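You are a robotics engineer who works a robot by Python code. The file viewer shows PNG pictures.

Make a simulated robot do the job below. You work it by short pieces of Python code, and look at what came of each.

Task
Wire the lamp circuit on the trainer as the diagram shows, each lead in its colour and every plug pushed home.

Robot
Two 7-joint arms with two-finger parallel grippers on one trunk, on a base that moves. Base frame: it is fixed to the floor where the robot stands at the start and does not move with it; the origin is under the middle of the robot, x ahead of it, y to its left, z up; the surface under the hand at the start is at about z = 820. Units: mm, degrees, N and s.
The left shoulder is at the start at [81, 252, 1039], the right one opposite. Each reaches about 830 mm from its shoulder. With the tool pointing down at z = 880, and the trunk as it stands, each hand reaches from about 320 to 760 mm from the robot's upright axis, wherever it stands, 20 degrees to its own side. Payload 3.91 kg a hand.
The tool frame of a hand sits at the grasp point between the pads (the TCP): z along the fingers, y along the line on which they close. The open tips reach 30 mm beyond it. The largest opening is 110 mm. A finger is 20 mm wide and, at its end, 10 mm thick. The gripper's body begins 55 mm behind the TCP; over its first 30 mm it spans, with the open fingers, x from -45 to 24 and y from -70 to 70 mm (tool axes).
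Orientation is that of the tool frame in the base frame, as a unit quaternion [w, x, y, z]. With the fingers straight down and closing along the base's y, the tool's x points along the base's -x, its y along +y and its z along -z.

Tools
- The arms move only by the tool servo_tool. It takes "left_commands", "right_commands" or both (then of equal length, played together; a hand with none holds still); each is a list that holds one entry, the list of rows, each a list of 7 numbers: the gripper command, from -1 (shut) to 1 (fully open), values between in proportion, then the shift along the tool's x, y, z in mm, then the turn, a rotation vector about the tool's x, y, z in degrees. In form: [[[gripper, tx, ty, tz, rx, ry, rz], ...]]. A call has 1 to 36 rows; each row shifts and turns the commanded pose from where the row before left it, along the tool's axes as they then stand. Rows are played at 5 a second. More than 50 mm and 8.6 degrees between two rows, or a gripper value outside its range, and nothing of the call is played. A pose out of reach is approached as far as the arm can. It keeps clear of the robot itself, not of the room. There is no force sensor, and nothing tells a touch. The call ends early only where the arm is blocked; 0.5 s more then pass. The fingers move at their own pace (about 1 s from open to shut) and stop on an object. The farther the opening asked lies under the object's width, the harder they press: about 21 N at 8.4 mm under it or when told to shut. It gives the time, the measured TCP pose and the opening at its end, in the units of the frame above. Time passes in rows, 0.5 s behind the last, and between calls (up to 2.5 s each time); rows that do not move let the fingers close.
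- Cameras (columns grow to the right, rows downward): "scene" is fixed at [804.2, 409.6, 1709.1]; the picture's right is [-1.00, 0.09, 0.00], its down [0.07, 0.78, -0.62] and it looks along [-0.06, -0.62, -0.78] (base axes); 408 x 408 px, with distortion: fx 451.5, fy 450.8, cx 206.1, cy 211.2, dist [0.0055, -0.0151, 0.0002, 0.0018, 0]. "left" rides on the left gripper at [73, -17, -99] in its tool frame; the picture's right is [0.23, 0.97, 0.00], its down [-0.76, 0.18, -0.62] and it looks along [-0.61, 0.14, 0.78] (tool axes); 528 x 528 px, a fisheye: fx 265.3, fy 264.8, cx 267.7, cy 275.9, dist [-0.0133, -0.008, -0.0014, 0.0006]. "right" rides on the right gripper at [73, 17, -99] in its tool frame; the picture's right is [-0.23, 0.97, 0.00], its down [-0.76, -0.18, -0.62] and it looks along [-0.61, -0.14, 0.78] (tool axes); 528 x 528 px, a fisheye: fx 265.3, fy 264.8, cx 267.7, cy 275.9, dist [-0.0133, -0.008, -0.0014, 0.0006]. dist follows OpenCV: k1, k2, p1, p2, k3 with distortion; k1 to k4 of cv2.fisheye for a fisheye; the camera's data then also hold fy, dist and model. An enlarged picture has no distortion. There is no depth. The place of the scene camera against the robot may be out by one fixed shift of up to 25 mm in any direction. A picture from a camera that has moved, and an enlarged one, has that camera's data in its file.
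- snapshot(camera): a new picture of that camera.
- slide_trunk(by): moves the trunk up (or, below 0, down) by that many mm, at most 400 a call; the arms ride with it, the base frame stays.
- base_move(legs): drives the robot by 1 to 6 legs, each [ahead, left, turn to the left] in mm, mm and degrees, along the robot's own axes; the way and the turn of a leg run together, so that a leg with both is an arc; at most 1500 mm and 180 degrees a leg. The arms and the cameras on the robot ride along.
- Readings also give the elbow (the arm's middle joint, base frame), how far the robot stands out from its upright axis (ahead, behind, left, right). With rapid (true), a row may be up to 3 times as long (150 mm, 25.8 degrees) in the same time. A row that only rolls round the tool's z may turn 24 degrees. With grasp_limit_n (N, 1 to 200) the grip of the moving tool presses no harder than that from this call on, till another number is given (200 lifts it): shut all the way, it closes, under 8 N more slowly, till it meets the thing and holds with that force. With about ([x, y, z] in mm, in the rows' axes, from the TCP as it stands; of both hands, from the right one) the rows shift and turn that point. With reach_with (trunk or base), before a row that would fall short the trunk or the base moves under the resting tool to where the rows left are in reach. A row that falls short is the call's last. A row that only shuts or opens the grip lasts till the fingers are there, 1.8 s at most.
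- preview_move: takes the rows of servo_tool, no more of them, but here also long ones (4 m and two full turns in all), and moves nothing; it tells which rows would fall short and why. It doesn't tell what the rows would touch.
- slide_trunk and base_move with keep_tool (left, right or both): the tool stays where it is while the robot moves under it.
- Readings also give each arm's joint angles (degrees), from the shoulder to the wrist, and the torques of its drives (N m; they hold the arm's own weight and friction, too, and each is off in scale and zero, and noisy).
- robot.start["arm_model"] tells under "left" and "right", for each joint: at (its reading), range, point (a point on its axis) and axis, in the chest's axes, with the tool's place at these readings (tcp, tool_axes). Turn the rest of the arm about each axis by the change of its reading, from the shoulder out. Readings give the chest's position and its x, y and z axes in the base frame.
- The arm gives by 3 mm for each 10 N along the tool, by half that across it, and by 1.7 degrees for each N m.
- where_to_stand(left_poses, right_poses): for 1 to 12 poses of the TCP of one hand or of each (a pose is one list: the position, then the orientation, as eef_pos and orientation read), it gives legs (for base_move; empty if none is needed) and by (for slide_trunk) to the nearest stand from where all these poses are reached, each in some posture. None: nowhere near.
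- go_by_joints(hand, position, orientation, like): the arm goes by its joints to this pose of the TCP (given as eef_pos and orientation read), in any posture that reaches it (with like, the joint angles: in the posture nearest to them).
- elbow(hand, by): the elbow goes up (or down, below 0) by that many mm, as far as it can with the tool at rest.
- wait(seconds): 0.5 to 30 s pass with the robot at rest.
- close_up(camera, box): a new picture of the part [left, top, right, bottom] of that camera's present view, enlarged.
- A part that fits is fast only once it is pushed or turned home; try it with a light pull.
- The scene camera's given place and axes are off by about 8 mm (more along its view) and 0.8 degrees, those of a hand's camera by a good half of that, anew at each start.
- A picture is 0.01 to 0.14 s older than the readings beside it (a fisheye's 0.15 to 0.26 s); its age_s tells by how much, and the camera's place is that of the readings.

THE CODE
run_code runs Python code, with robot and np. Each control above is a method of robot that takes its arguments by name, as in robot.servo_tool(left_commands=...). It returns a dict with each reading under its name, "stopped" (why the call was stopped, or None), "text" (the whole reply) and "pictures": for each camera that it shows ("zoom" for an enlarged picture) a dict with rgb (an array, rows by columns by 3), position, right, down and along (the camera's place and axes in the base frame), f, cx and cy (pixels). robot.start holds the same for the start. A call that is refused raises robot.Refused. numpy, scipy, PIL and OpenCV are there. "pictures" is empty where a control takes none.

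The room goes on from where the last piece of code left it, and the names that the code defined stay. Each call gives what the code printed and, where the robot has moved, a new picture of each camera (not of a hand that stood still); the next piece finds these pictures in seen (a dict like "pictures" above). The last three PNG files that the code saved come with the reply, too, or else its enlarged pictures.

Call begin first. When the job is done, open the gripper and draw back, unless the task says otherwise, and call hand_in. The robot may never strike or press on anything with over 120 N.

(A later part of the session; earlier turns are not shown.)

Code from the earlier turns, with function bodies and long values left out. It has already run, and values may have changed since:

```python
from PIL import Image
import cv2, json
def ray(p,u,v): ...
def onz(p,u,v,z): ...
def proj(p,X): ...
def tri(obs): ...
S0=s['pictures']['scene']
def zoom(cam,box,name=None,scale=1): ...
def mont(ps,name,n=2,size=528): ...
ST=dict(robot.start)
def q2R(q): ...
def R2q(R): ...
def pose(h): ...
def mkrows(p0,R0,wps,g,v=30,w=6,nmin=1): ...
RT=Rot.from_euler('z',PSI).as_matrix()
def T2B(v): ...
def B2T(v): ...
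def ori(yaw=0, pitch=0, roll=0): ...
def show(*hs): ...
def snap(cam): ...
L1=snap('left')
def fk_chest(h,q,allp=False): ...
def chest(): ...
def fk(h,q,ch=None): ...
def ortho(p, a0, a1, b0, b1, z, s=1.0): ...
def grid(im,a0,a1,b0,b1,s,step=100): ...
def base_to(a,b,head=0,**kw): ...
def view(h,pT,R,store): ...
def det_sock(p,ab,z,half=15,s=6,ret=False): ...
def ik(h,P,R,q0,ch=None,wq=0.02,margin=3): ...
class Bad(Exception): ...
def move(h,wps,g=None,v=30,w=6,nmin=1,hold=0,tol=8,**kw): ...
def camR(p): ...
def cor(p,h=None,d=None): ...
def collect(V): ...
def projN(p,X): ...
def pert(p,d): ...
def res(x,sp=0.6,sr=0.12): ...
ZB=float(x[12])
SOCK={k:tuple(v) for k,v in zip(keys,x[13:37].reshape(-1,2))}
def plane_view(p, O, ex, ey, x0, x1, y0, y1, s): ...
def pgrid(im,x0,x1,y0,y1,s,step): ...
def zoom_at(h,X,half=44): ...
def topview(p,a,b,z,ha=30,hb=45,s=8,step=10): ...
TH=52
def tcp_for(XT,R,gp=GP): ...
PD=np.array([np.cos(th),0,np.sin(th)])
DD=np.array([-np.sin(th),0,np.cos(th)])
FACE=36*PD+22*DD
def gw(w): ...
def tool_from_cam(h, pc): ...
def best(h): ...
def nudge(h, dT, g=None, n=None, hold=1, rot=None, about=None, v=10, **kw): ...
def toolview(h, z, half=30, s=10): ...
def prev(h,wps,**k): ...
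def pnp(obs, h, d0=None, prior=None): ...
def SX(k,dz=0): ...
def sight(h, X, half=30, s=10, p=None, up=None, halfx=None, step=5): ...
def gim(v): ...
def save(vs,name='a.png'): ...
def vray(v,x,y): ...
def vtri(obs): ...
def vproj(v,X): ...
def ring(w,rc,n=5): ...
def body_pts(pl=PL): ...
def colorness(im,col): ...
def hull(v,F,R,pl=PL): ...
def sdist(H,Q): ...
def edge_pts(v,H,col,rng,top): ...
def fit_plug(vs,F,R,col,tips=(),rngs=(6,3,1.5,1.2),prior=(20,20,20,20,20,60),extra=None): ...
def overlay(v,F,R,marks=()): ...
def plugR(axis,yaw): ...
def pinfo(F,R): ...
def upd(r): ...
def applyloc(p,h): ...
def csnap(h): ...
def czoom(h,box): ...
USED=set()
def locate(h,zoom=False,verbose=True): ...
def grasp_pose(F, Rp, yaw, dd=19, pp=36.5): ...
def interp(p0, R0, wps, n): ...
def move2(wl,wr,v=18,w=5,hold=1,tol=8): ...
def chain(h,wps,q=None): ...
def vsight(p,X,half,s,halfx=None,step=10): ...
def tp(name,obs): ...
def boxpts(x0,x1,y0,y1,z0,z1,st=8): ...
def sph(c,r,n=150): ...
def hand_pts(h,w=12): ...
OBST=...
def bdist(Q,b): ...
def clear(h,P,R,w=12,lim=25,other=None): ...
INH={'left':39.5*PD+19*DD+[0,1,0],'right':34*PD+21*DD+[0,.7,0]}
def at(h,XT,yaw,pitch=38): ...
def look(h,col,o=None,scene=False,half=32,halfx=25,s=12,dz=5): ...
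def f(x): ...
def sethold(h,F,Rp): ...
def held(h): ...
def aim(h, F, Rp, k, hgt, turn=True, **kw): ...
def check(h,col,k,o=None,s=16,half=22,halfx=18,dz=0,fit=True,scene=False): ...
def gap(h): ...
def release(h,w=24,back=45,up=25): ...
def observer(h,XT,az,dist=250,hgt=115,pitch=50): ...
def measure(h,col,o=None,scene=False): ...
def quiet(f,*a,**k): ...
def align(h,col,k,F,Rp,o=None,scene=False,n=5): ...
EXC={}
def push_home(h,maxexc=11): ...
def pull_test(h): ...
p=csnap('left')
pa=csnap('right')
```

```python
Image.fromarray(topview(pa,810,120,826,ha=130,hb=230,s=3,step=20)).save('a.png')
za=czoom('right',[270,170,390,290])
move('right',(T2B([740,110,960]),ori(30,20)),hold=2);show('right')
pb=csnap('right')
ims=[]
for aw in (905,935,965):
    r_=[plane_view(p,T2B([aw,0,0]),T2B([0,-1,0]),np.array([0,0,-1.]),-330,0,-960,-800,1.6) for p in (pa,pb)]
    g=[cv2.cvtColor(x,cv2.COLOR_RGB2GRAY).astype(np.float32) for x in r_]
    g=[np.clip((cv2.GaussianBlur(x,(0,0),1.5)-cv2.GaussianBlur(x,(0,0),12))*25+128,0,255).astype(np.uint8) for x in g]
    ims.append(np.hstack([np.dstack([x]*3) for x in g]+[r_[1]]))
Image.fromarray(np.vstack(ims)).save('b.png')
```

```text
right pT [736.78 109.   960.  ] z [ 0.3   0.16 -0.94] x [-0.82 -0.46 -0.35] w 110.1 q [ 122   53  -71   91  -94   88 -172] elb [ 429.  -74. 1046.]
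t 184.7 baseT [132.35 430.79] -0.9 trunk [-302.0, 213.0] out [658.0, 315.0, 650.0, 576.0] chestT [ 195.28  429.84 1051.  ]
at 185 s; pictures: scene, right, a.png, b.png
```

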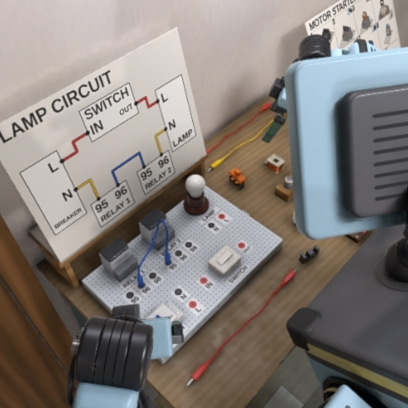

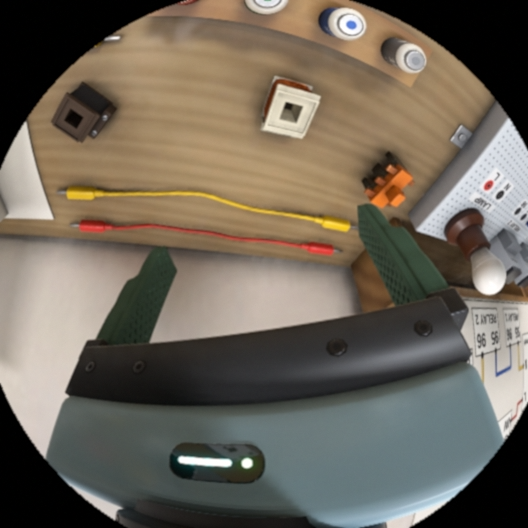

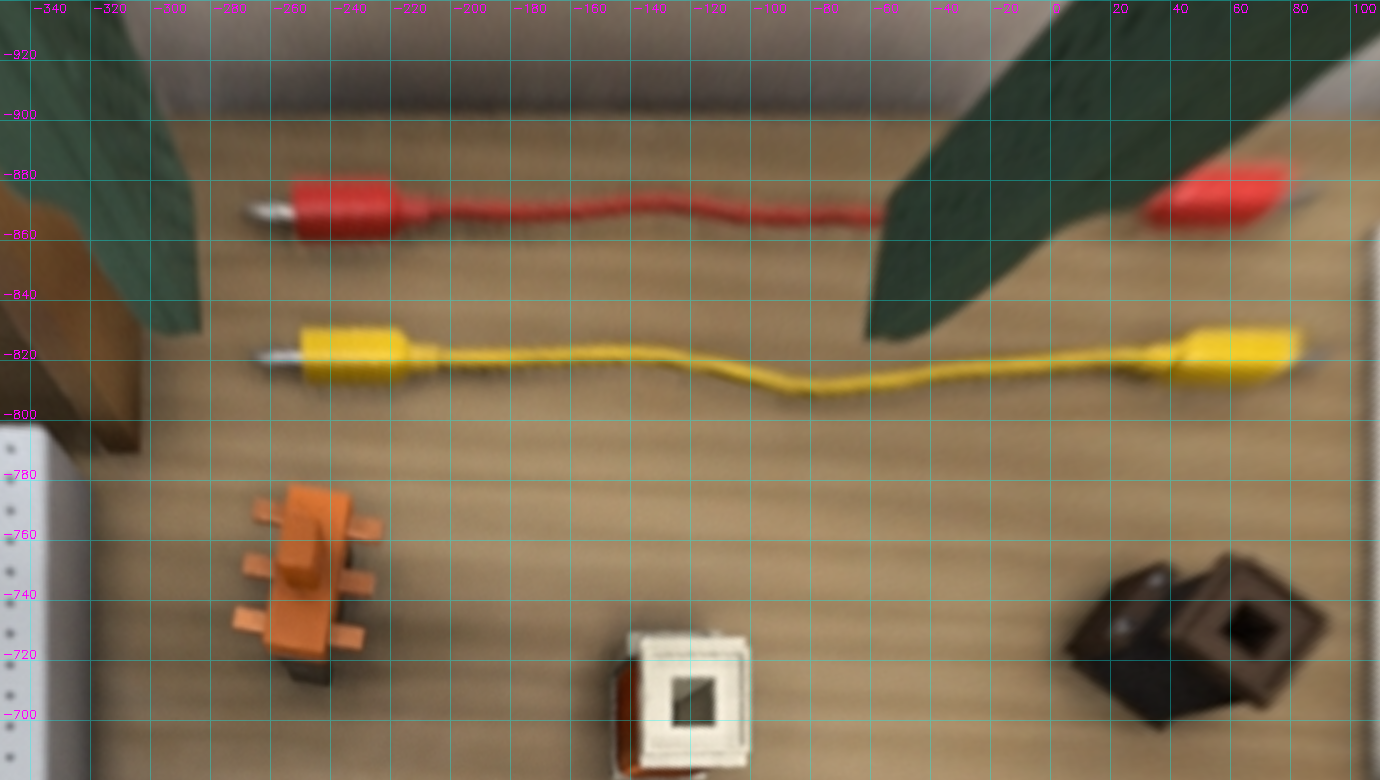

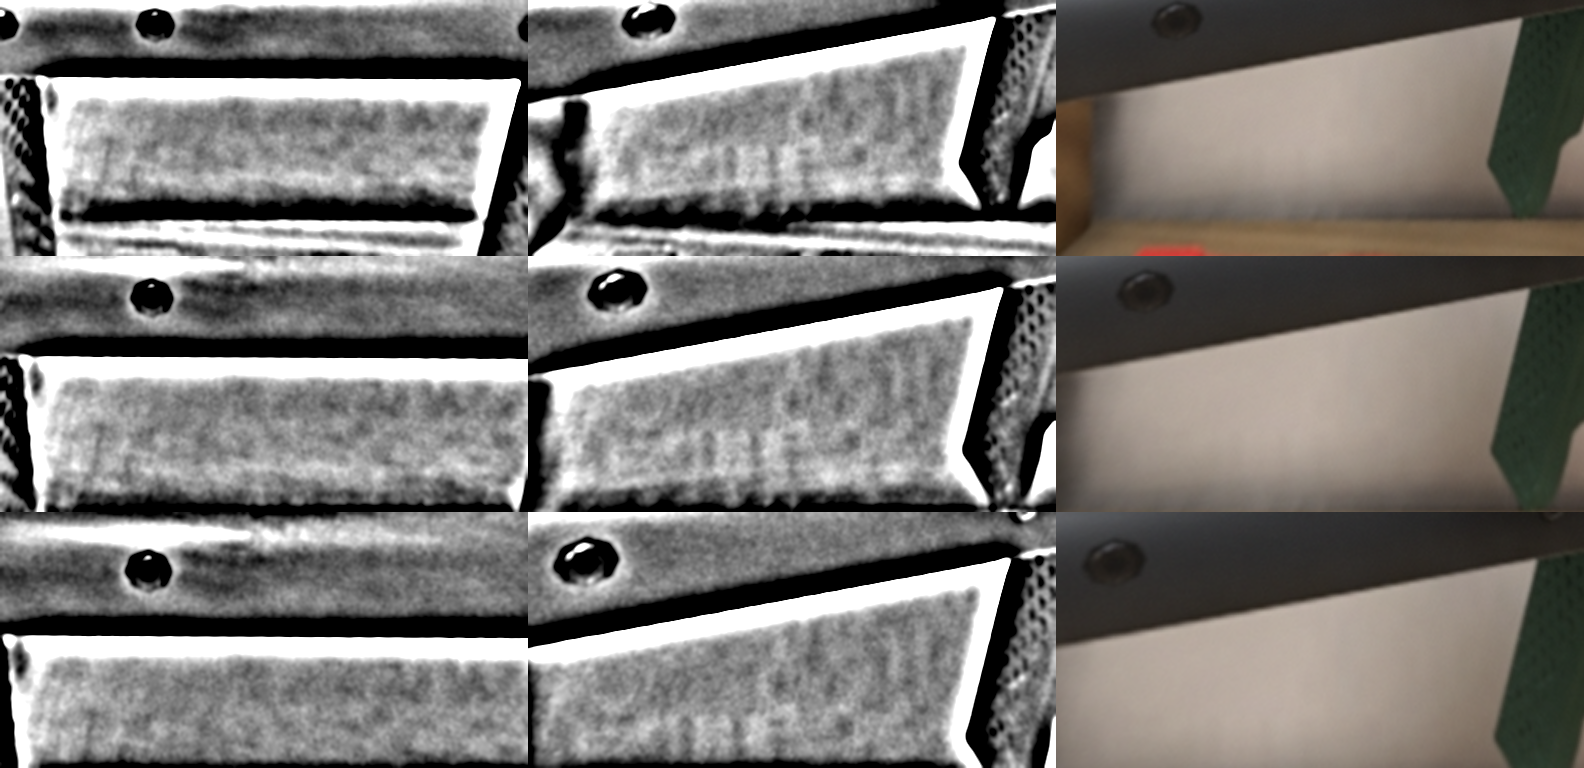

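```python
L1c=cor(L1,'left');S0c=cor(S0,'scene')
for n,(a,b) in dict(cardtop=((305,23),(55,283.5)),cardfoot=((333,126),(89.5,85)),cardback=((280,99),(117,160))).items():
    X_,e=tri([(S0c,*a),(L1c,*b)]);print(n,B2T(X_),np.round(e,1))
pl=csnap('left');print('door foot',B2T(onz(pl,370,69,0)),B2T(onz(pl,440,66,0)))
for n,(a,b) in dict(orange=((320,150),(399,176)),coil=((156,139),(291,112)),fuse=((178,21),(409,59))).items():
    X_,e=tri([(pa,*a),(pb,*b)]);print(n,B2T(X_),np.round(e,1))
OBST.update(orange=(712,778,222,272,820,868),coil=(683,730,100,146,820,858),former=(695,750,-70,-5,820,858),fuses=(605,657,5,207,820,872),card=(678,870,-480,-100,820,1110),cap=(510,550,215,255,820,860),fuseboard=(405,520,20,205,820,872),clip=(450,480,275,335,820,842))
Rg=ori(90,TH,180);Pg=T2B([821.5,249,826])-Rg@FACE
print(clear('right',Pg,Rg,30));chain('right',[(T2B([740,170,1000]),ori(0,20)),(T2B([760,190,990]),ori(90,20,120)),(Pg+[0,0,90],Rg),(Pg,Rg)])
```

```text
cardtop [ 827.15 -114.14 1085.53] [0.6 0.6]
cardfoot [669.04 -99.15 840.32] [1.2 1.2]
cardback [ 864.1  -109.74  827.98] [0.7 0.7]
door foot [903.73 873.82   0.  ] [ 930.88 1193.15    0.  ]
orange [728.28 242.69 859.61] [9.6 9.6]
coil [698.03 129.37 852.41] [0.4 0.4]
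fuse [622.19 179.98 869.9 ] [1.4 1.4]
['fing-table 1', 'fing-orange 10', 'body-wall 18', 'body-coil 22', 'wrist-wall 14']
right [ 128   43  -73   92 -101   97 -134] 0.0 0.0
right [ 124   34  -66   66  -82  101 -115] 0.0 0.0
right [115  26 -58  39 -65  91 -77] 0.0 0.0
right [108  25 -59  36 -66  87 -85] 0.0 0.0
at 185 s; pictures: none, as the robot has not moved
```

```python
FACE=37*PD+22*DD
Rg=ori(85,TH,180);Pg=T2B([821.5,249,826])-Rg@FACE
print(clear('right',Pg,Rg,26))
move('right',[(T2B([740,170,1000]),ori(0,20)),(T2B([760,190,990]),ori(90,20,130)),(Pg+[0,0,110]+T2B([-20,0,0]),Rg),(Pg+[0,0,40],Rg)],g=gw(27),v=20,w=6,hold=2);show('right')
za=zoom_at('right',T2B([821,240,826]),50)
Image.fromarray(topview(za,821,240,826)).save('a.png');print(B2T(best('right')[0]),B2T(Pg))
```

```text
['fing-table 1', 'fing-orange 10', 'body-wall 24', 'body-coil 16']
right pT [816.28 213.28 886.8 ] z [ 0.05  0.78 -0.62] x [0.05 0.62 0.79] w 27.2 q [109  31 -61  48 -64  82 -74] elb [502.  26. 979.]
t 191.0 baseT [132.35 430.79] -0.9 trunk [-302.0, 213.0] out [742.0, 316.0, 650.0, 472.0] chestT [ 195.2   429.91 1050.8 ]
[816.3  214.   887.13] [818.28 212.14 848.  ]
at 191 s; pictures: scene, right, a.png
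```

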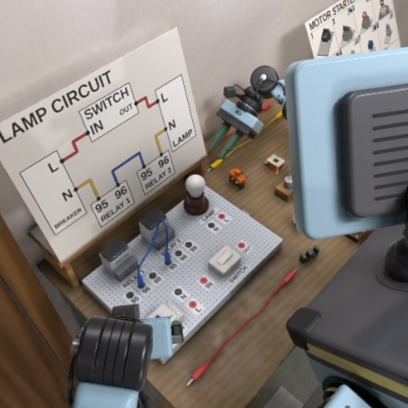

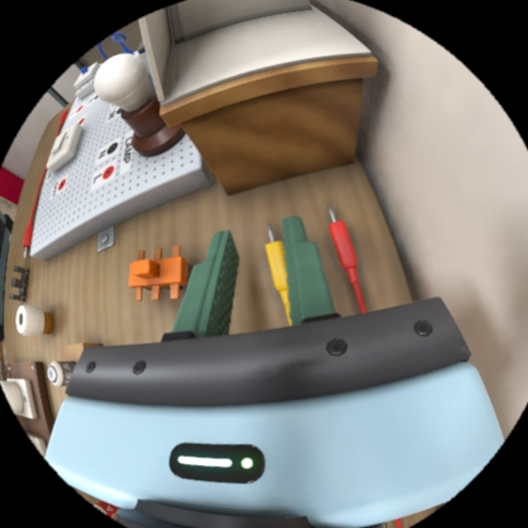

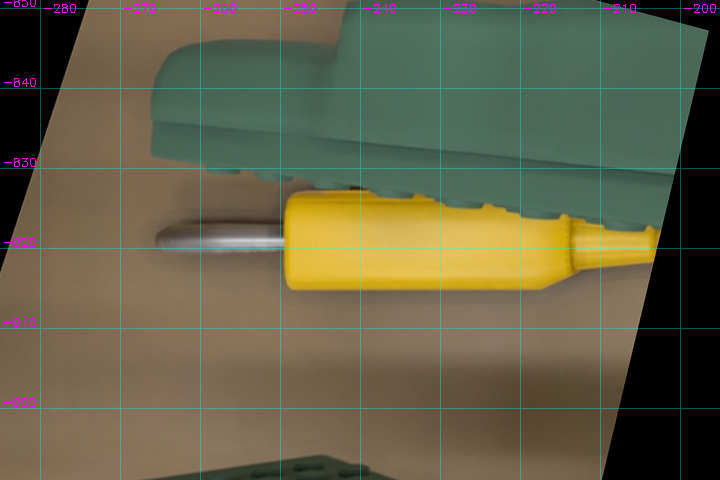

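```python
def table_grasp(h,PgT):
    P,R=best(h);nudge(h,np.array(PgT)-B2T(P)+[0,0,8],hold=2)
    P,R=best(h);print(B2T(P));nudge(h,np.array(PgT)-B2T(P),n=3,hold=2)
    P,R=best(h);print(B2T(P))
    if B2T(P)[2]>PgT[2]+1.2: nudge(h,[0,0,PgT[2]-B2T(P)[2]+0.3],hold=2);print(B2T(best(h)[0]))
    nudge(h,[0,0,0],g=-1,hold=4);print('width',ST[h+'_gripper_width'])
    nudge(h,[0,0,45],v=12)
    P,R=best(h);za=zoom_at(h,P+R@FACE,50);Image.fromarray(toolview(h,za)).save('a.png');show(h)
table_grasp('right',[819.4,210.2,848])
```

```text
[820.3  209.36 857.84]
[819.95 209.34 846.96]
width 11.1
right pT [820.26 210.38 894.5 ] z [ 0.05  0.78 -0.62] x [0.05 0.62 0.78] w 11.1 q [110  30 -61  46 -64  84 -75] elb [504.  33. 984.]
t 196.0 baseT [132.35 430.79] -0.9 trunk [-302.0, 213.0] out [746.0, 316.0, 650.0, 467.0] chestT [ 195.2   429.91 1050.8 ]
at 196 s; pictures: scene, right, a.png
```

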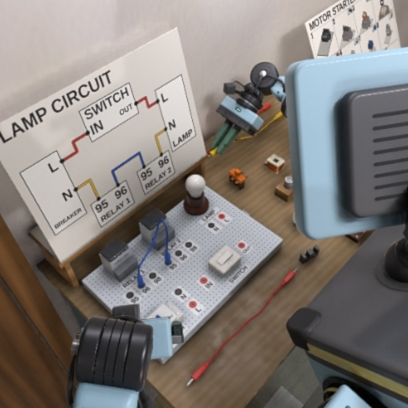

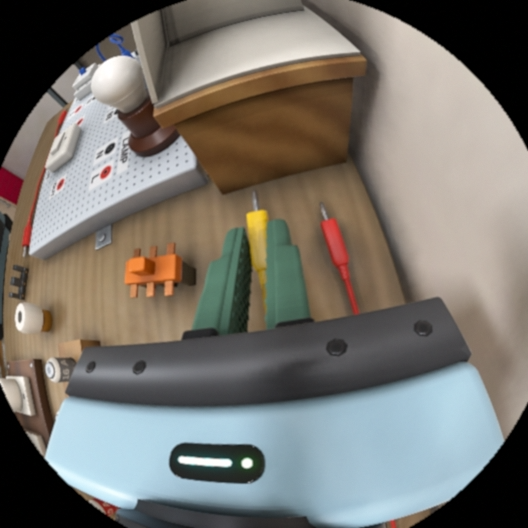

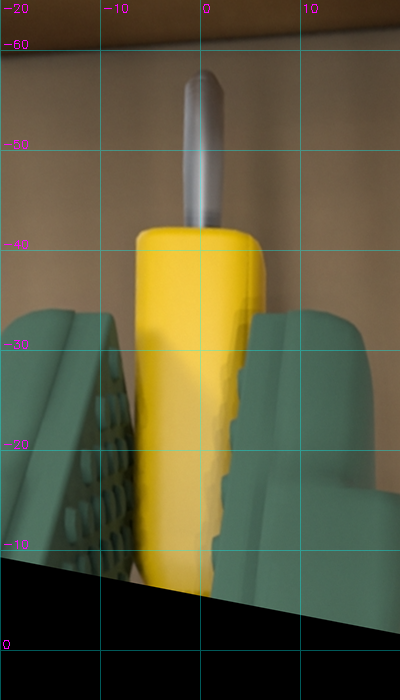

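```python
wps=[(T2B([815,190,1000]),ori(83,55,180)),(T2B([815,140,1120]),ori(75,68,180)),(T2B([810,130,1235]),ori(60,82,180))]
chain('right',wps+[(T2B([620,250,1240]),ori(55,85,180))])
for w_ in wps: print(clear('right',*w_,lim=50))
move('right',wps,v=15,w=4,hold=3);show('right')
```

```text
right [118  33 -58  49 -62  87 -66] 0.0 0.0
right [125  36 -52  43 -56  88 -60] 0.0 0.0
right [128  42 -48  57 -57  69 -43] 0.0 0.0
right [124  62 -47 118 -79  43  11] 0.0 0.0
['body-wall 29', 'wrist-wall 39']
['body-wall 37', 'wrist-card 33']
[]
right pT [ 809.74  127.41 1233.1 ] z [ 0.49  0.86 -0.13] x [0.07 0.12 0.99] w 11.0 q [129  42 -49  56 -55  68 -44] elb [ 463.  -34. 1077.]
t 201.7 baseT [132.35 430.79] -0.9 trunk [-302.0, 213.0] out [711.0, 316.0, 650.0, 543.0] chestT [ 195.76  430.08 1047.3 ]
at 202 s; pictures: scene, right
```

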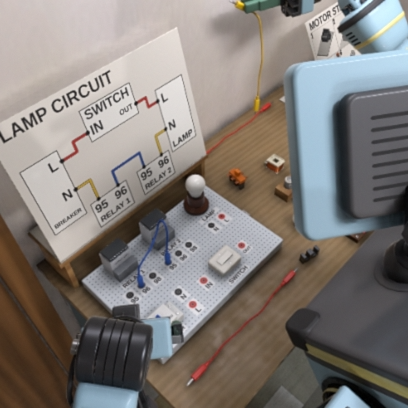

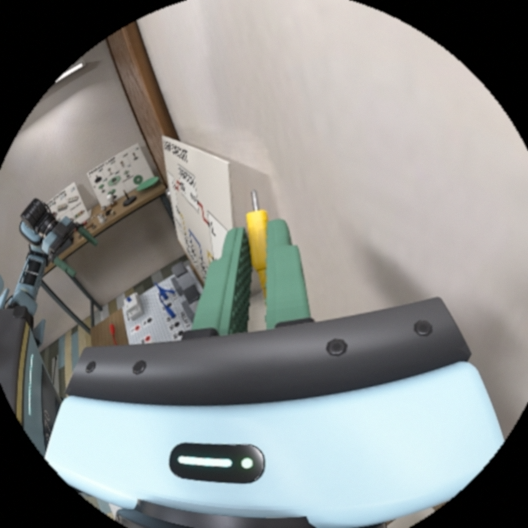

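```python
move('right',(T2B([620,260,1240]),ori(55,85,180)),v=15,w=4,hold=1)
base_to(35,460)
def handover_pose(b0):
    return (T2B([505,b0+33,1235]),ori(55,85,180)),(T2B([470,b0+110,1000]),ori(-50,38))
Hr,Hl=handover_pose(460)
move('right',Hr,v=15,hold=1)
move('left',Hl,g=gw(44),v=20,hold=1);upd(robot.wait(seconds=4));show()
```

```text
left pT [469.58 570.4  997.3 ] z [ 0.39 -0.47 -0.79] x [-0.51  0.61 -0.61] w 44.2 q [123  52 -67 136  84 -75  37] elb [ 352.  950. 1056.]
right pT [ 505.18  493.81 1233.9 ] z [ 0.57  0.82 -0.09] x [0.05 0.07 1.  ] w 11.0 q [ 136   31  -64  119 -124   48   55] elb [ 398.   57. 1122.]
t 217.7 baseT [ 38.47 460.28] -0.8 trunk [-306.0, 208.0] out [499.0, 315.0, 568.0, 471.0] chestT [  98.63  458.2  1055.8 ]
at 218 s; pictures: scene, right, left
```

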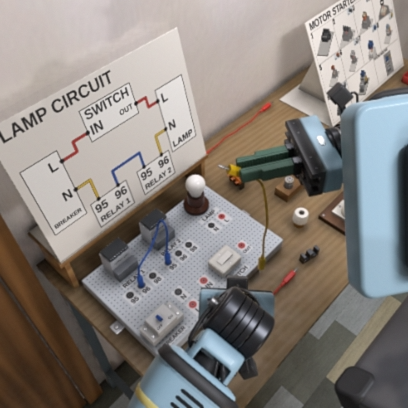

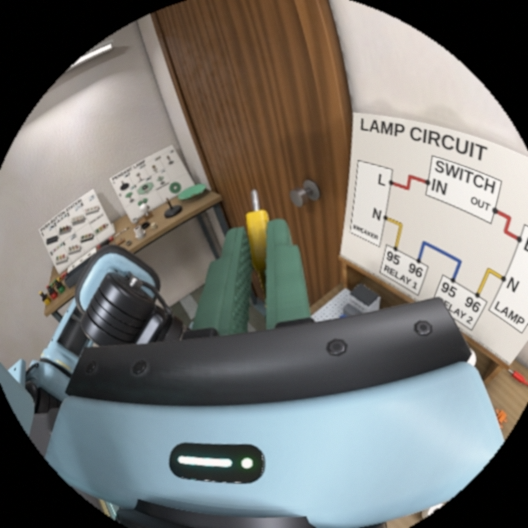

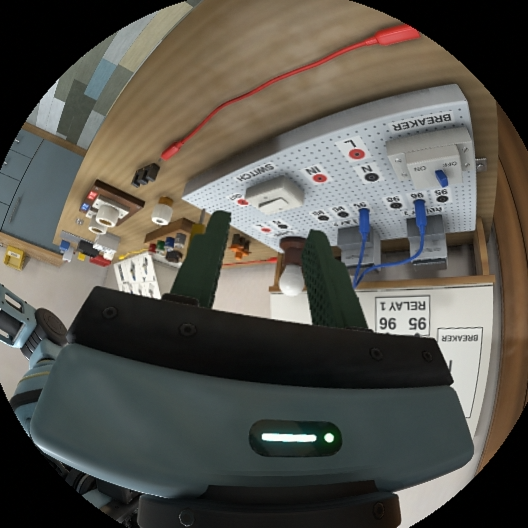

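```python
pl=locate('left');ps=csnap('scene')
X,e=tri([(pl,200,228),(ps,263,262)]);print(B2T(X),e)
def face_plug(h,X,yaw,dist=70,w=44):
    R=ori(yaw,38);c=R@DD
    move(h,(X-[0,0,15]-R@(37*PD+19*DD)-dist*c+[0,0,5],R),g=gw(w),v=15,hold=3);show(h)
def find_hanging(h,X,col,yaw,scene=True,axis=None):
    locate(h,True)
    vs=[sight(h,X,42,8,halfx=30,step=10)]+([sight('scene',X,42,8,halfx=30,step=10)] if scene else [])
    obs=[]
    for v in vs:
        m=(colorness(v['im'],col)>1).astype(np.uint8);m=cv2.morphologyEx(m,cv2.MORPH_OPEN,cv2.getStructuringElement(cv2.MORPH_ELLIPSE,(73,73)))
        n,lab,st,ce=cv2.connectedComponentsWithStats(m)
        if n<2: print('not found in',v['h']);save(vs);return None
        i=1+np.argmax(st[1:,4]);obs.append((v,ce[i][0]/v['s']-v['hx'],ce[i][1]/v['s']-v['hy']))
    C,e=vtri(obs);print('centre',B2T(C),e)
    bestf=None
    for y in (yaw,yaw+30,yaw-30):
        F,Rp=quiet(fit_plug,vs,C-[0,0,16],plugR(np.array([0,0,1.]) if axis is None else axis,y),col,rngs=(3,2,1.2,1.0),prior=(3,3,3,1.0,1.0,30))
        sc=sum(np.exp(-(sdist(hull(v,F,Rp),v['Q'])/0.2)**2).sum() for v in vs if len(v['Q']))
        if bestf is None or sc>bestf[0]: bestf=(sc,F,Rp,[v['Q'] for v in vs])
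    sc,F,Rp,Qs=bestf
    for v,q in zip(vs,Qs): v['Q']=q
    print('score',round(sc),[len(q) for q in Qs]);pinfo(F,Rp);save([overlay(v,F,Rp) for v in vs]);return F,Rp
face_plug('left',X,-50)
F,Rp=find_hanging('left',X,'yellow',-45)
```

```text
locate left 10 d [-1.04  0.37  0.36 -0.09  0.1  -0.15] rms px 0.078
[497.81 450.51 942.09] [np.float64(1.7496379606247914), np.float64(1.7496379606248276)]
left pT [440.02 519.78 969.6 ] z [ 0.4  -0.47 -0.79] x [-0.5   0.6  -0.62] w 44.2 q [121  42 -71 140  74 -78  50] elb [ 387.  908. 1047.]
t 219.3 baseT [ 38.47 460.28] -0.8 trunk [-300.0, 214.0] out [499.0, 315.0, 526.0, 471.0] chestT [  98.63  458.2  1055.8 ]
locate left 9 d [-0.35 -0.46  0.14 -0.02  0.13 -0.14] rms px 0.078
centre [489.85 465.14 963.69] [1.09 1.09]
score 81 [112, 38]
face [490.21 466.33 947.25] tip [490.27 466.17 929.25] lean(a,b) deg [-0.21  0.53] flat yaw -41.7
at 219 s; pictures: scene, left, a.png
```

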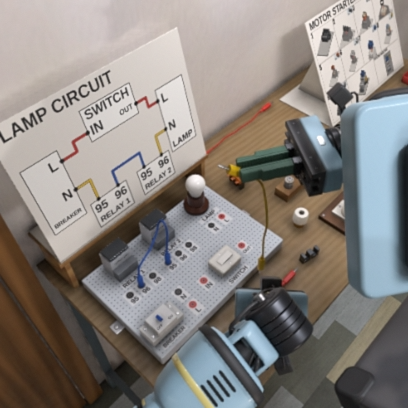

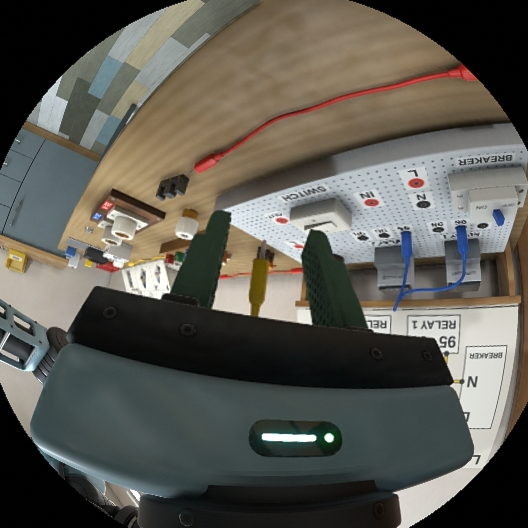

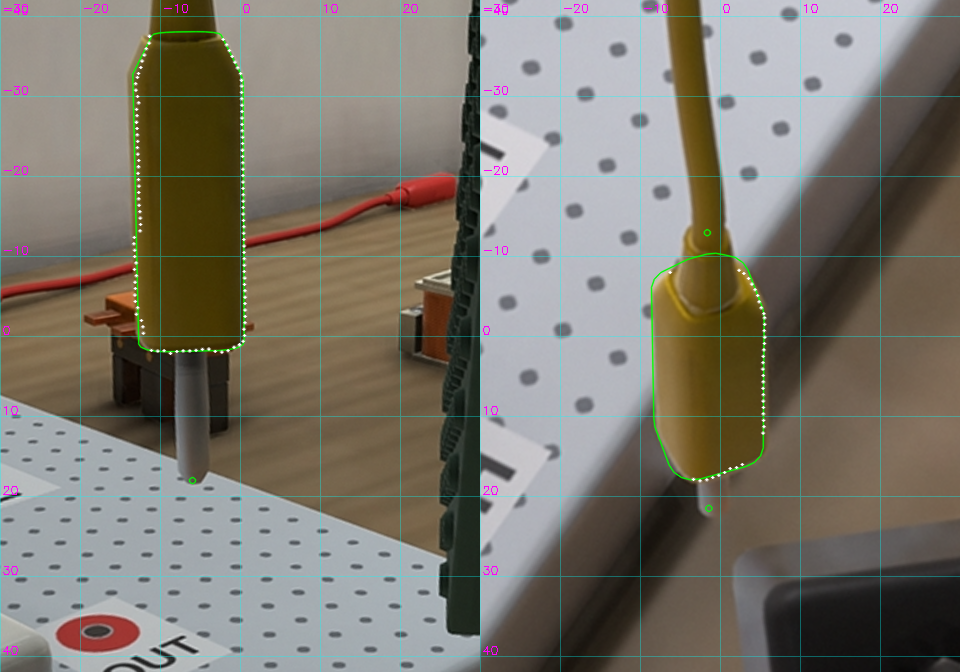

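```python
def refit(h,F,Rp,col,scene=False):
    locate(h,True,False)
    vs=[sight(h,F+15*Rp[:,2],36,10,halfx=25,step=10)]+([sight('scene',F+15*Rp[:,2],36,10,halfx=25,step=10)] if scene else [])
    F,Rp=fit_plug(vs,F,Rp,col,rngs=(4,2,1.2,1.0),prior=(1,1,1,.3,.3,1.0));pinfo(F,Rp);return F,Rp,vs
def grab_hanging(h,F,Rp,col,yaw,pp=37.5,dd=19):
    Pg,Rg,c=grasp_pose(F,Rp,yaw,dd,pp)
    move(h,(Pg-28*c,Rg),g=gw(40),v=12,hold=2)
    for i in range(3):
        F2,Rp2,vs=refit(h,F,Rp,col)
        # one camera tells little about depth: keep the old value along its line of sight
        d=F2-F;u=F-vs[0]['o'];u/=np.linalg.norm(u);F=F+d-u*(d@u)*0.7
        P,R=tool_from_cam(h,csnap(h));loc=R.T@(F-P);print('in tool p,d,y',round(loc@PD,1),round(loc@DD,1),round(loc[1],1))
        d=F-R@(pp*PD+dd*DD+[0,0.5,0])-P
        if np.linalg.norm(d)<1.6: break
        nudge(h,B2T(d),v=8,hold=2)
    save([overlay(v,F2,Rp2) for v in vs],'b.png')
    nudge(h,[0,0,0],g=gw(17),hold=3);nudge(h,[0,0,0],g=-1,hold=3);print('width',ST[h+'_gripper_width'])
    locate(h,True,False);P,R=tool_from_cam(h,csnap(h));INH[h]=pp*PD+dd*DD+[0,.5,0]
    Image.fromarray(toolview(h,zoom_at(h,P+R@FACE,50))).save('a.png');show(h)
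grab_hanging('left',F,Rp,'yellow',-45)
```

```text
fit: pts [101] med [0.05]
face [492.59 465.65 945.77] tip [492.59 465.41 927.77] lean(a,b) deg [0.01 0.75] flat yaw -35.5
in tool p,d,y 39.0 46.1 1.4
fit: pts [101] med [0.04]
face [492.2  466.35 945.51] tip [492.17 466.04 927.51] lean(a,b) deg [0.09 0.99] flat yaw -35.5
in tool p,d,y 38.0 18.5 1.8
width 11.2
left pT [476.25 479.62 984.2 ] z [ 0.46 -0.41 -0.78] x [-0.59  0.52 -0.62] w 11.2 q [124  32 -72 131  70 -83  59] elb [ 421.  854. 1055.]
t 224.1 baseT [ 38.47 460.28] -0.8 trunk [-306.0, 208.0] out [499.0, 315.0, 471.0, 471.0] chestT [  98.63  458.2  1055.8 ]
at 224 s; pictures: scene, left, b.png, a.png
```

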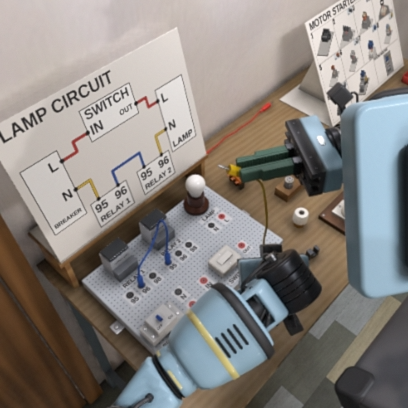

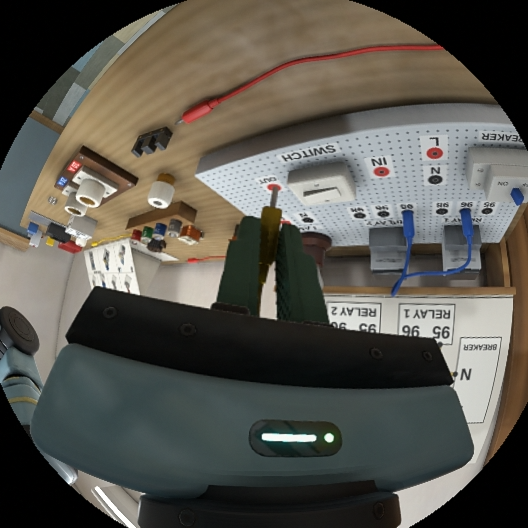

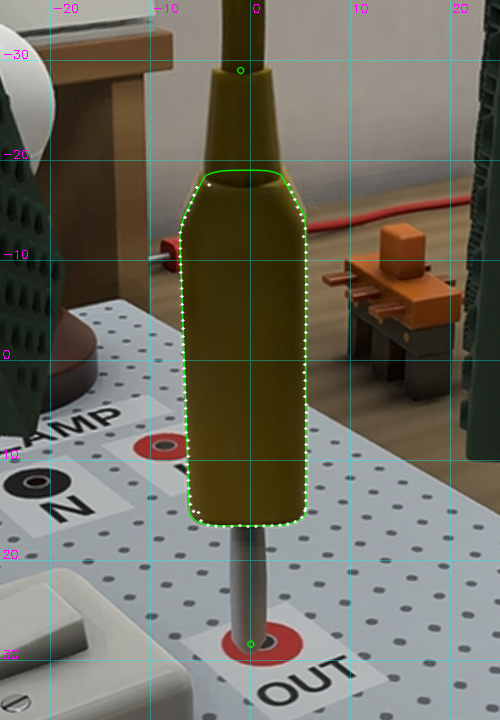

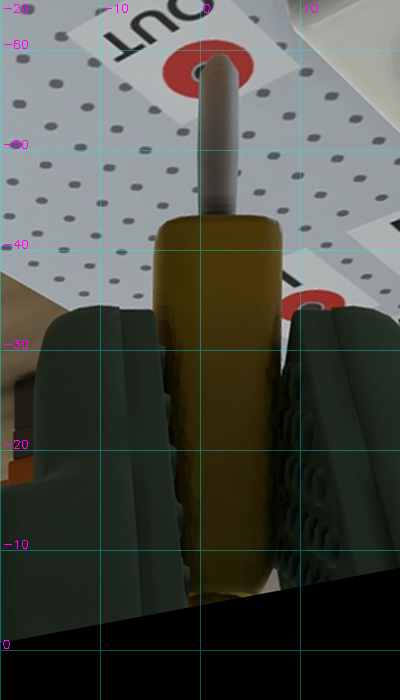

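```python
def trace(p1,p2,col,box):
    # points of a lead seen in two pictures, by carving a grid
    g=[np.arange(box[2*i],box[2*i+1],2.0) for i in range(3)];Q=np.stack(np.meshgrid(*g),-1).reshape(-1,3);X=Q@RT.T;ok=np.ones(len(Q),bool)
    for p in [p1]+(p2 if isinstance(p2,list) else [p2]):
        m=colorness(p['rgb'],col)>1;uv=np.round(projN(p,X)).astype(int);N=m.shape[0]
        ins=(uv>=0).all(1)&(uv<N).all(1);uv=np.clip(uv,0,N-1);ok&=ins&m[uv[:,1],uv[:,0]]
    return Q[ok]
zs_=czoom('scene',[115,195,205,300]);zl_=czoom('left',[370,190,500,320])
Q=trace(zs_,zl_,'blue',(620,760,480,680,880,1030))
for z in range(890,1030,15):
    q=Q[(Q[:,2]>=z)&(Q[:,2]<z+15)]
    if len(q): print(z,'a',q[:,0].min(),q[:,0].max(),'b',q[:,1].min(),q[:,1].max(),' right leg',q[q[:,1]<q[:,1].min()+8].mean(0))
def turn_right(b0,yl=-46):
    wl=[(T2B([505,b0+45,980]),ori(yl,38)),(T2B([535,b0+58,980]),ori(yl,38))]
    wr=[(T2B([495,b0-5,1155]),ori(58,65,180)),(T2B([505,b0-37,1080]),ori(60,40,180))]
    move2(wl,wr,hold=1)
    move('right',[(T2B([505,b0-32,1077]),ori(58,40,90)),(T2B([510,b0-32,1070]),ori(50,38,0))],w=8,hold=2);show()
turn_right(460)
zoom('scene',[200,140,340,280],'a.png',1.5)
INH['right']=39*PD+21.5*DD
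A=at('left',[*SOCK['R2_96'],ZB],-10)
for B in (at('right',[660,360,ZB+60],55),at('right',[650,370,ZB+80],50),at('right',[680,380,ZB+90],65)): print(clear('left',*A,other=B),clear('right',*B));chain('right',[B])
chain('left',[A])
```

```text
890 a 660.0 726.0 b 534.0 622.0  right leg [704.69 538.12 896.76]
905 a 676.0 722.0 b 530.0 618.0  right leg [710.27 533.93 912.97]
920 a 660.0 724.0 b 518.0 614.0  right leg [721.14 522.21 931.36]
935 a 624.0 724.0 b 516.0 584.0  right leg [708.53 519.4  943.53]
950 a 690.0 714.0 b 518.0 524.0  right leg [701.66 520.21 950.41]
left pT [536.97 518.2  980.5 ] z [ 0.42 -0.44 -0.79] x [-0.55  0.57 -0.61] w 11.2 q [122  38 -70 122  76 -76  38] elb [ 400.  893. 1037.]
right pT [ 512.3   430.88 1069.4 ] z [ 0.39  0.48 -0.79] x [-0.51 -0.6  -0.62] w 11.1 q [ 138   32  -72  115  -90   76 -143] elb [ 397.   48. 1119.]
t 231.8 baseT [ 38.47 460.28] -0.8 trunk [-300.0, 214.0] out [528.0, 316.0, 509.0, 475.0] chestT [  99.9   458.26 1048.4 ]
['fing-board 7', 'fing-plug_R2_95 0', 'other hand 73'] []
right [ 134   40  -94  100  -90   53 -169] 6.0 5.2
['fing-board 7', 'fing-plug_R2_95 0', 'other hand 60'] []
right [ 125   39  -77  100  -94   66 -168] 0.0 0.0
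['fing-board 7', 'fing-plug_R2_95 0', 'other hand 62'] []
right [ 138   36  -95   97  -90   52 -169] 17.1 15.0
left [116  25 -80  99  50 -81  65] 0.0 0.0
at 232 s; pictures: scene, right, left, a.png
```

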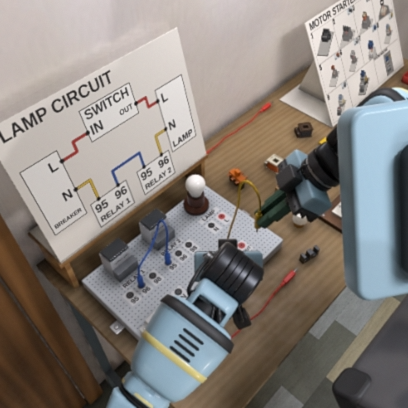

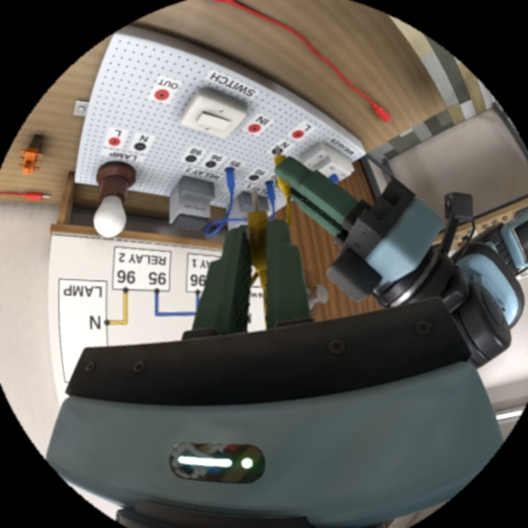

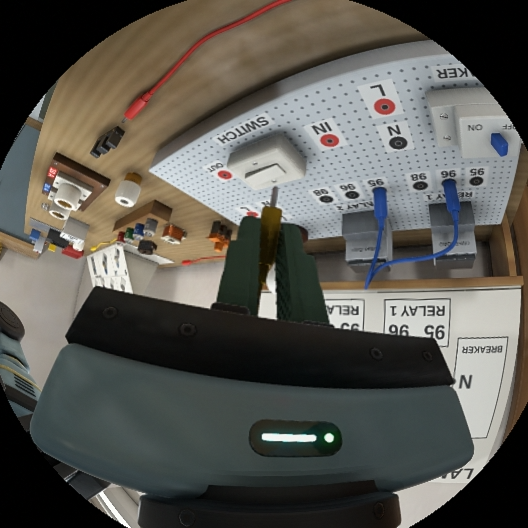

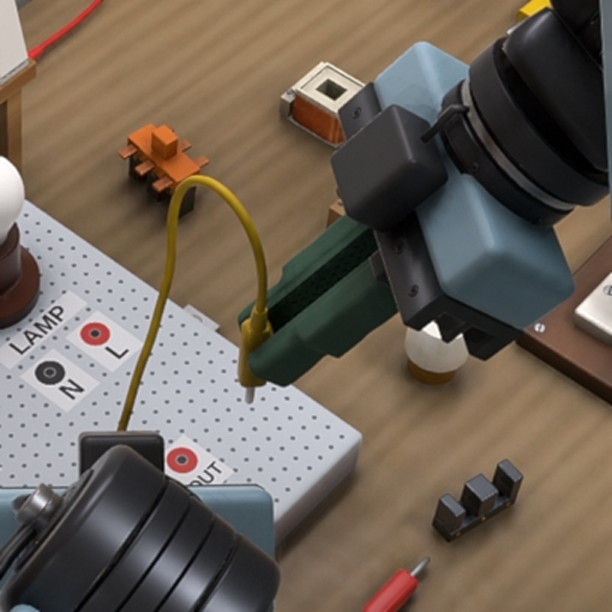

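```python
def hand_pts(h,w=12):
    sg=-1 if h=='left' else 1;parts={}
    f=[]
    for s_ in(1,-1):
        for (z0,z1,t) in((5,31,10),(-15,5,16),(-50,-15,19)):
            a,b=sorted([s_*w/2,s_*(w/2+t)]);f.append(boxpts(-10.5,10.5,a,b,z0,z1,4))
    parts['fing']=np.vstack(f);parts['body']=np.vstack([boxpts(-28,27,-70,70,-106,-50),boxpts(-47,-28,-20,20,-97,-60)])
    parts['cam']=np.vstack([sph([80,sg*19,-108],23),sph([55,sg*12,-125],12)]);parts['wrist']=np.vstack([sph([0,0,-125],42),sph([0,0,-190],75,400)])
    return parts
def clear(h,P,R,w=12,lim=25,other=None):
    out=[]
    ob=dict(OBST)
    for k in USED:
        a,b=SOCK[k];ob['plug_'+k]=(a-7,a+7,b-7,b+7,850,884);ob['tail_'+k]=(a-4,a+4,b-4,b+4,884,925)
    HP={n:(P+Q@R.T) for n,Q in hand_pts(h,w).items()}
    for n,Q in HP.items():
        for k,b in ob.items():
            d=bdist(Q@RT,b)
            if d<lim: out.append('%s-%s %.0f'%(n,k,d))
    if other is not None:
        from scipy.spatial import cKDTree
        h2='left' if h=='right' else 'right';Q2=np.vstack(list(hand_pts(h2,12).values()))@other[1].T+other[0]
        out.append('other hand %.0f'%cKDTree(Q2).query(np.vstack(list(HP.values())))[0].min())
    return out
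for yl in (-15,-8,0):
    A=at('left',[*SOCK['R2_96'],ZB],yl)
    for yr in (35,42):
        B=at('right',[665,368,ZB+75],yr);print(yl,yr,clear('left',*A,w=18,other=B),clear('right',*B));
chain('right',[at('right',[665,368,ZB+75],yr) for yr in (35,42)])
```

```text
-15 35 ['fing-board 7', 'fing-plug_R2_95 1', 'fing-tail_R2_95 2', 'body-tail_R2_95 25', 'other hand 59'] []
-15 42 ['fing-board 7', 'fing-plug_R2_95 1', 'fing-tail_R2_95 2', 'body-tail_R2_95 25', 'other hand 66'] []
-8 35 ['fing-board 7', 'fing-plug_R2_95 4', 'fing-tail_R2_95 3', 'other hand 52'] []
-8 42 ['fing-board 7', 'fing-plug_R2_95 4', 'fing-tail_R2_95 3', 'other hand 59'] []
0 35 ['fing-board 7', 'fing-plug_R2_95 6', 'fing-tail_R2_95 5', 'other hand 43'] []
0 42 ['fing-board 7', 'fing-plug_R2_95 6', 'fing-tail_R2_95 5', 'other hand 48'] []
right [ 127   37  -81  101 -105   67 -148] 0.0 0.0
right [ 126   37  -80   99 -100   65 -159] 0.0 0.0
at 232 s; pictures: none, as the robot has not moved
```

```python
A1=at('left',[600,515,ZB+100],-25);B1=at('right',[590,385,ZB+150],42)
A2=at('left',[*SOCK['R2_96'],ZB+45],-3);B2=at('right',[665,368,ZB+80],38)
print(clear('left',*A1,other=B1),clear('left',*A2,other=B2),clear('right',*B2))
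move2([A1,A2],[B1,B2],v=14,w=4,hold=2);show()
F,Rp,vs=measure('left','yellow')
```

```text
['other hand 60'] ['fing-plug_R2_95 20', 'fing-tail_R2_95 11', 'other hand 38'] []
left pT [659.25 507.4  933.4 ] z [ 0.62 -0.04 -0.79] x [-0.78  0.05 -0.62] w 11.2 q [122  22 -80  98  54 -87  71] elb [ 441.  802. 1030.]
right pT [645.61 354.31 970.3 ] z [ 0.49  0.37 -0.79] x [-0.62 -0.49 -0.62] w 11.1 q [ 127   37  -80  101 -103   67 -152] elb [ 396.   26. 1057.]
t 235.4 baseT [ 38.4  460.35] -0.8 trunk [-300.0, 214.0] out [648.0, 316.0, 413.0, 499.0] chestT [  99.68  458.32 1048.3 ]
locate left 9 d [ 1.13 -2.04  0.2  -0.01  0.09 -0.09] rms px 0.063
locate right 14 d [ 1.7  -2.17 -0.15  0.1   0.11 -0.  ] rms px 0.08
fit: pts [39, 34] med [0.07, 0.12]
face [676.84 505.86 895.21] tip [676.89 506.14 877.21] lean(a,b) deg [-0.16 -0.88] flat yaw -0.4
in hand p,d,y 37.06235315977887 16.53969619754561 1.0025102519725708 axis d,y deg 0.037299747075243084 -0.953077987059496
at 235 s; pictures: scene, right, left, a.png
```

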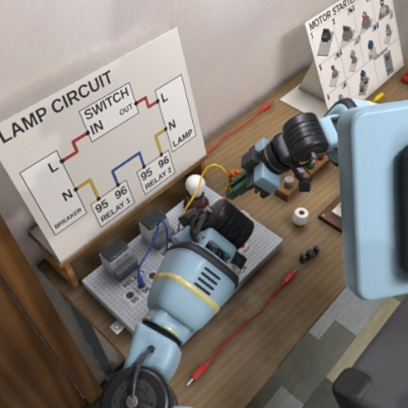

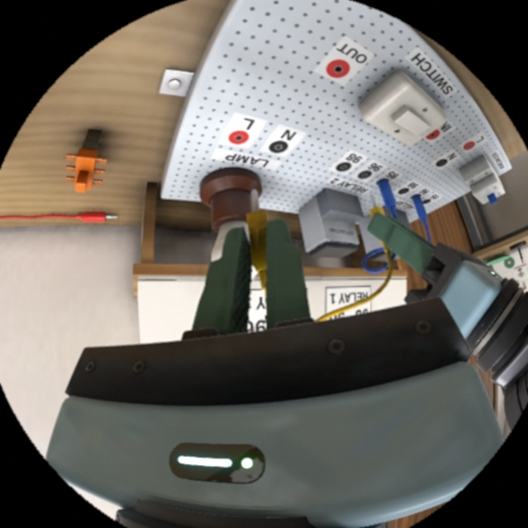

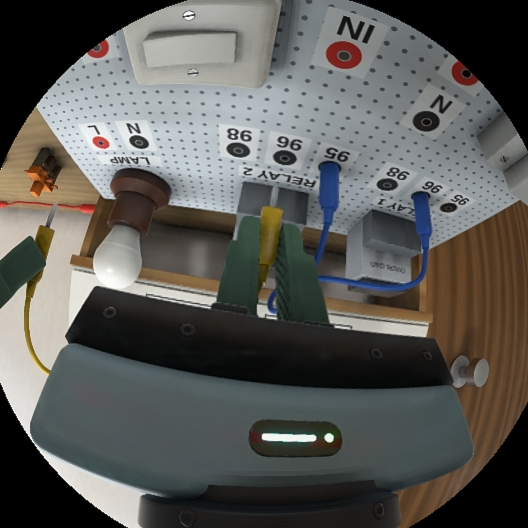

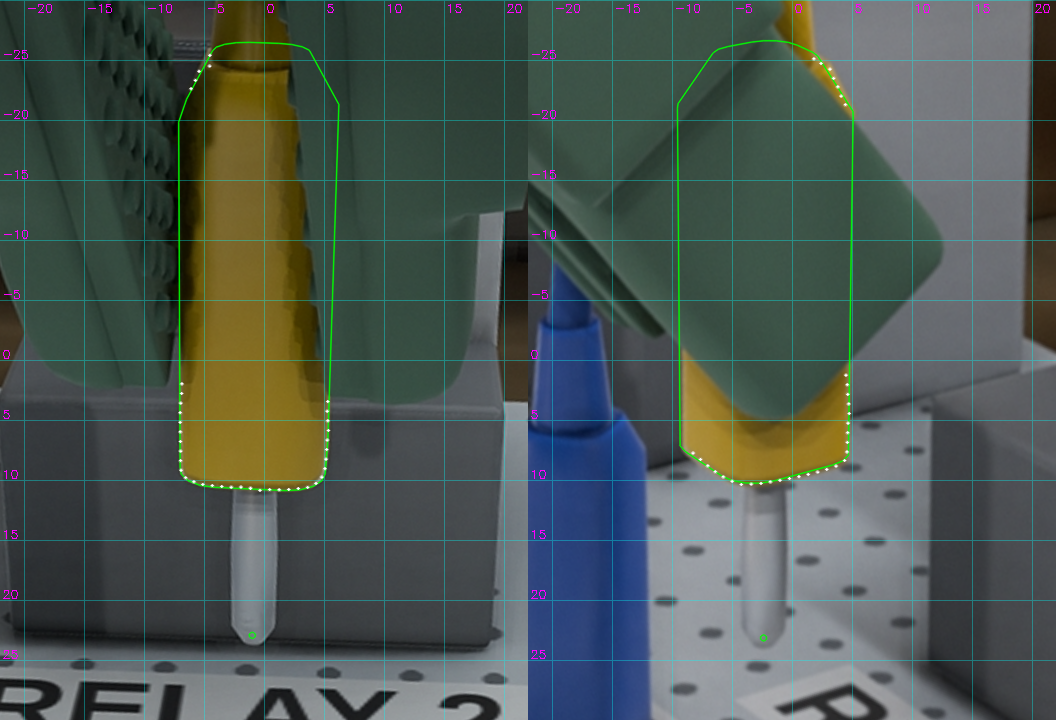

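```python
def align(h,col,k,F,Rp,o=None,scene=False,n=5):
    aim(h,F,Rp,k,6,hold=2,v=7)
    for i in range(n):
        F,Rp,vs=quiet(check,h,col,k,o,scene=scene);Fo,Ro=held(h)
        e=B2T(F-18.5*Rp[:,2]-SX(k));eo=B2T(Fo-18.5*Ro[:,2]-SX(k));lean=np.degrees(B2T(Ro[:,2])[:2])
        print(i,'two views',e,'own',eo,'lean',lean,np.degrees(B2T(Rp[:,2])[:2]),[len(v['Q']) for v in vs])
        if np.linalg.norm(e-eo)>2: print('views disagree');break
        if np.hypot(*e[:2])<0.55 and e[2]<4.5: break
        if i<n-1: nudge(h,[-0.85*e[0],-0.85*e[1],min(-0.3,3-e[2]) if e[2]>2 else 2.5-e[2]],hold=2,n=2)
    return F,Rp,vs,e
F,Rp,vs,e=align('left','yellow','R2_96',F,Rp)
```

```text
aim [  1.57   2.93 -20.31] [-0.88  0.16  0.  ]
0 two views [-1.53  0.96  6.68] own [-1.2   0.86  6.56] lean [-0.15 -0.12] [ 0.04 -0.54] [35, 28]
1 two views [0.25 0.91 3.5 ] own [0.52 0.86 3.34] lean [-0.16 -0.16] [-0.06 -0.43] [35, 27]
2 two views [ 0.19 -0.37  1.72] own [ 0.5  -0.28  1.3 ] lean [-0.18 -0.15] [-0.48 -0.04] [34, 29]
at 238 s; pictures: scene, left, a.png
```

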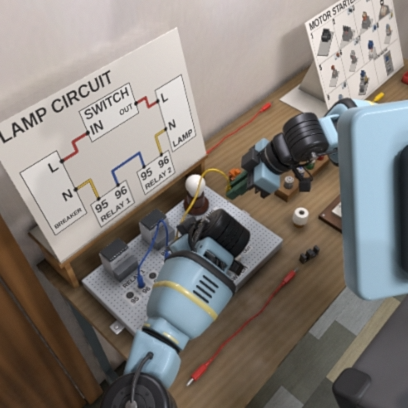

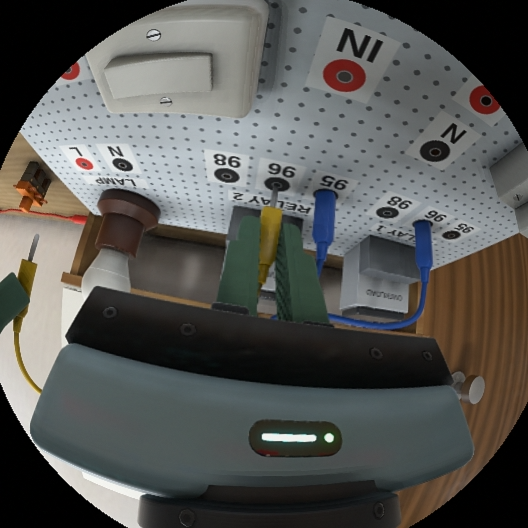

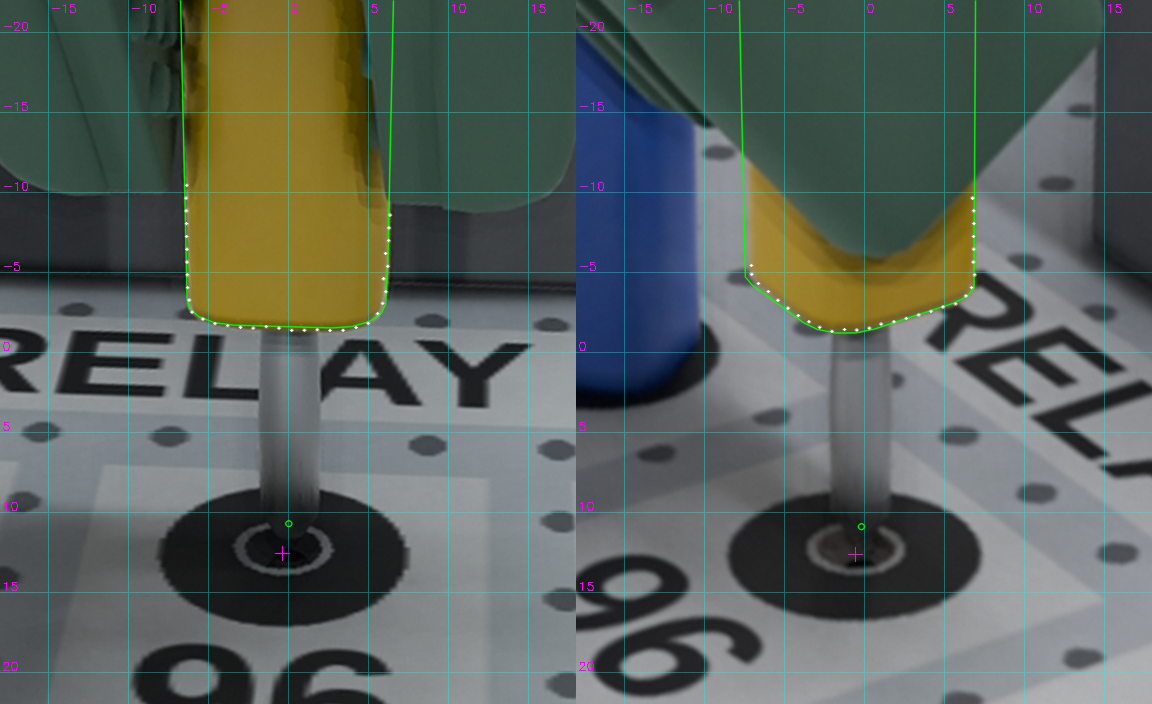

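```python
def start_in(h,col,k,e,o=None):
    g0=gap(h);nudge(h,[-0.6*e[0],-0.6*e[1],-(e[2]+5.5)],n=4,hold=2)
    F,Rp,vs=quiet(check,h,col,k,o);e2=B2T(F-18.5*Rp[:,2]-SX(k));print('tip - socket',e2,'gap',gap(h))
    return e2[2]<-2.5 and np.hypot(*e2[:2])<1.0
if start_in('left','yellow','R2_96',e):
    push_home('left');F,Rp,vs=check('left','yellow','R2_96',fit=False)
```

```text
tip - socket [ 0.27  0.11 -4.81] gap 13.39
down 9.4 gap 6.41 give 2.4 dT1 -2.6 w 11.2
down 16.4 gap 4.14 give 7.1 dT1 -6.7 w 11.2
down 18.9 gap 0.59 give 6.1 dT1 -5.6 w 11.2
down 19.9 gap 0.11 dT1 -6.3
locate left 7 d [ 1.14 -2.22 -0.97  0.1   0.07 -0.11] rms px 0.066
locate right 11 d [ 1.69 -1.14  0.14  0.04  0.11  0.  ] rms px 0.062
by own camera: face [678.52 509.06 850.52] tip [678.8  509.1  832.52] lean(a,b) deg [-0.88 -0.12] flat yaw 0.1
tip - socket [  0.34   0.03 -18.38]  face over board 0.11
at 244 s; pictures: scene, left, a.png
```

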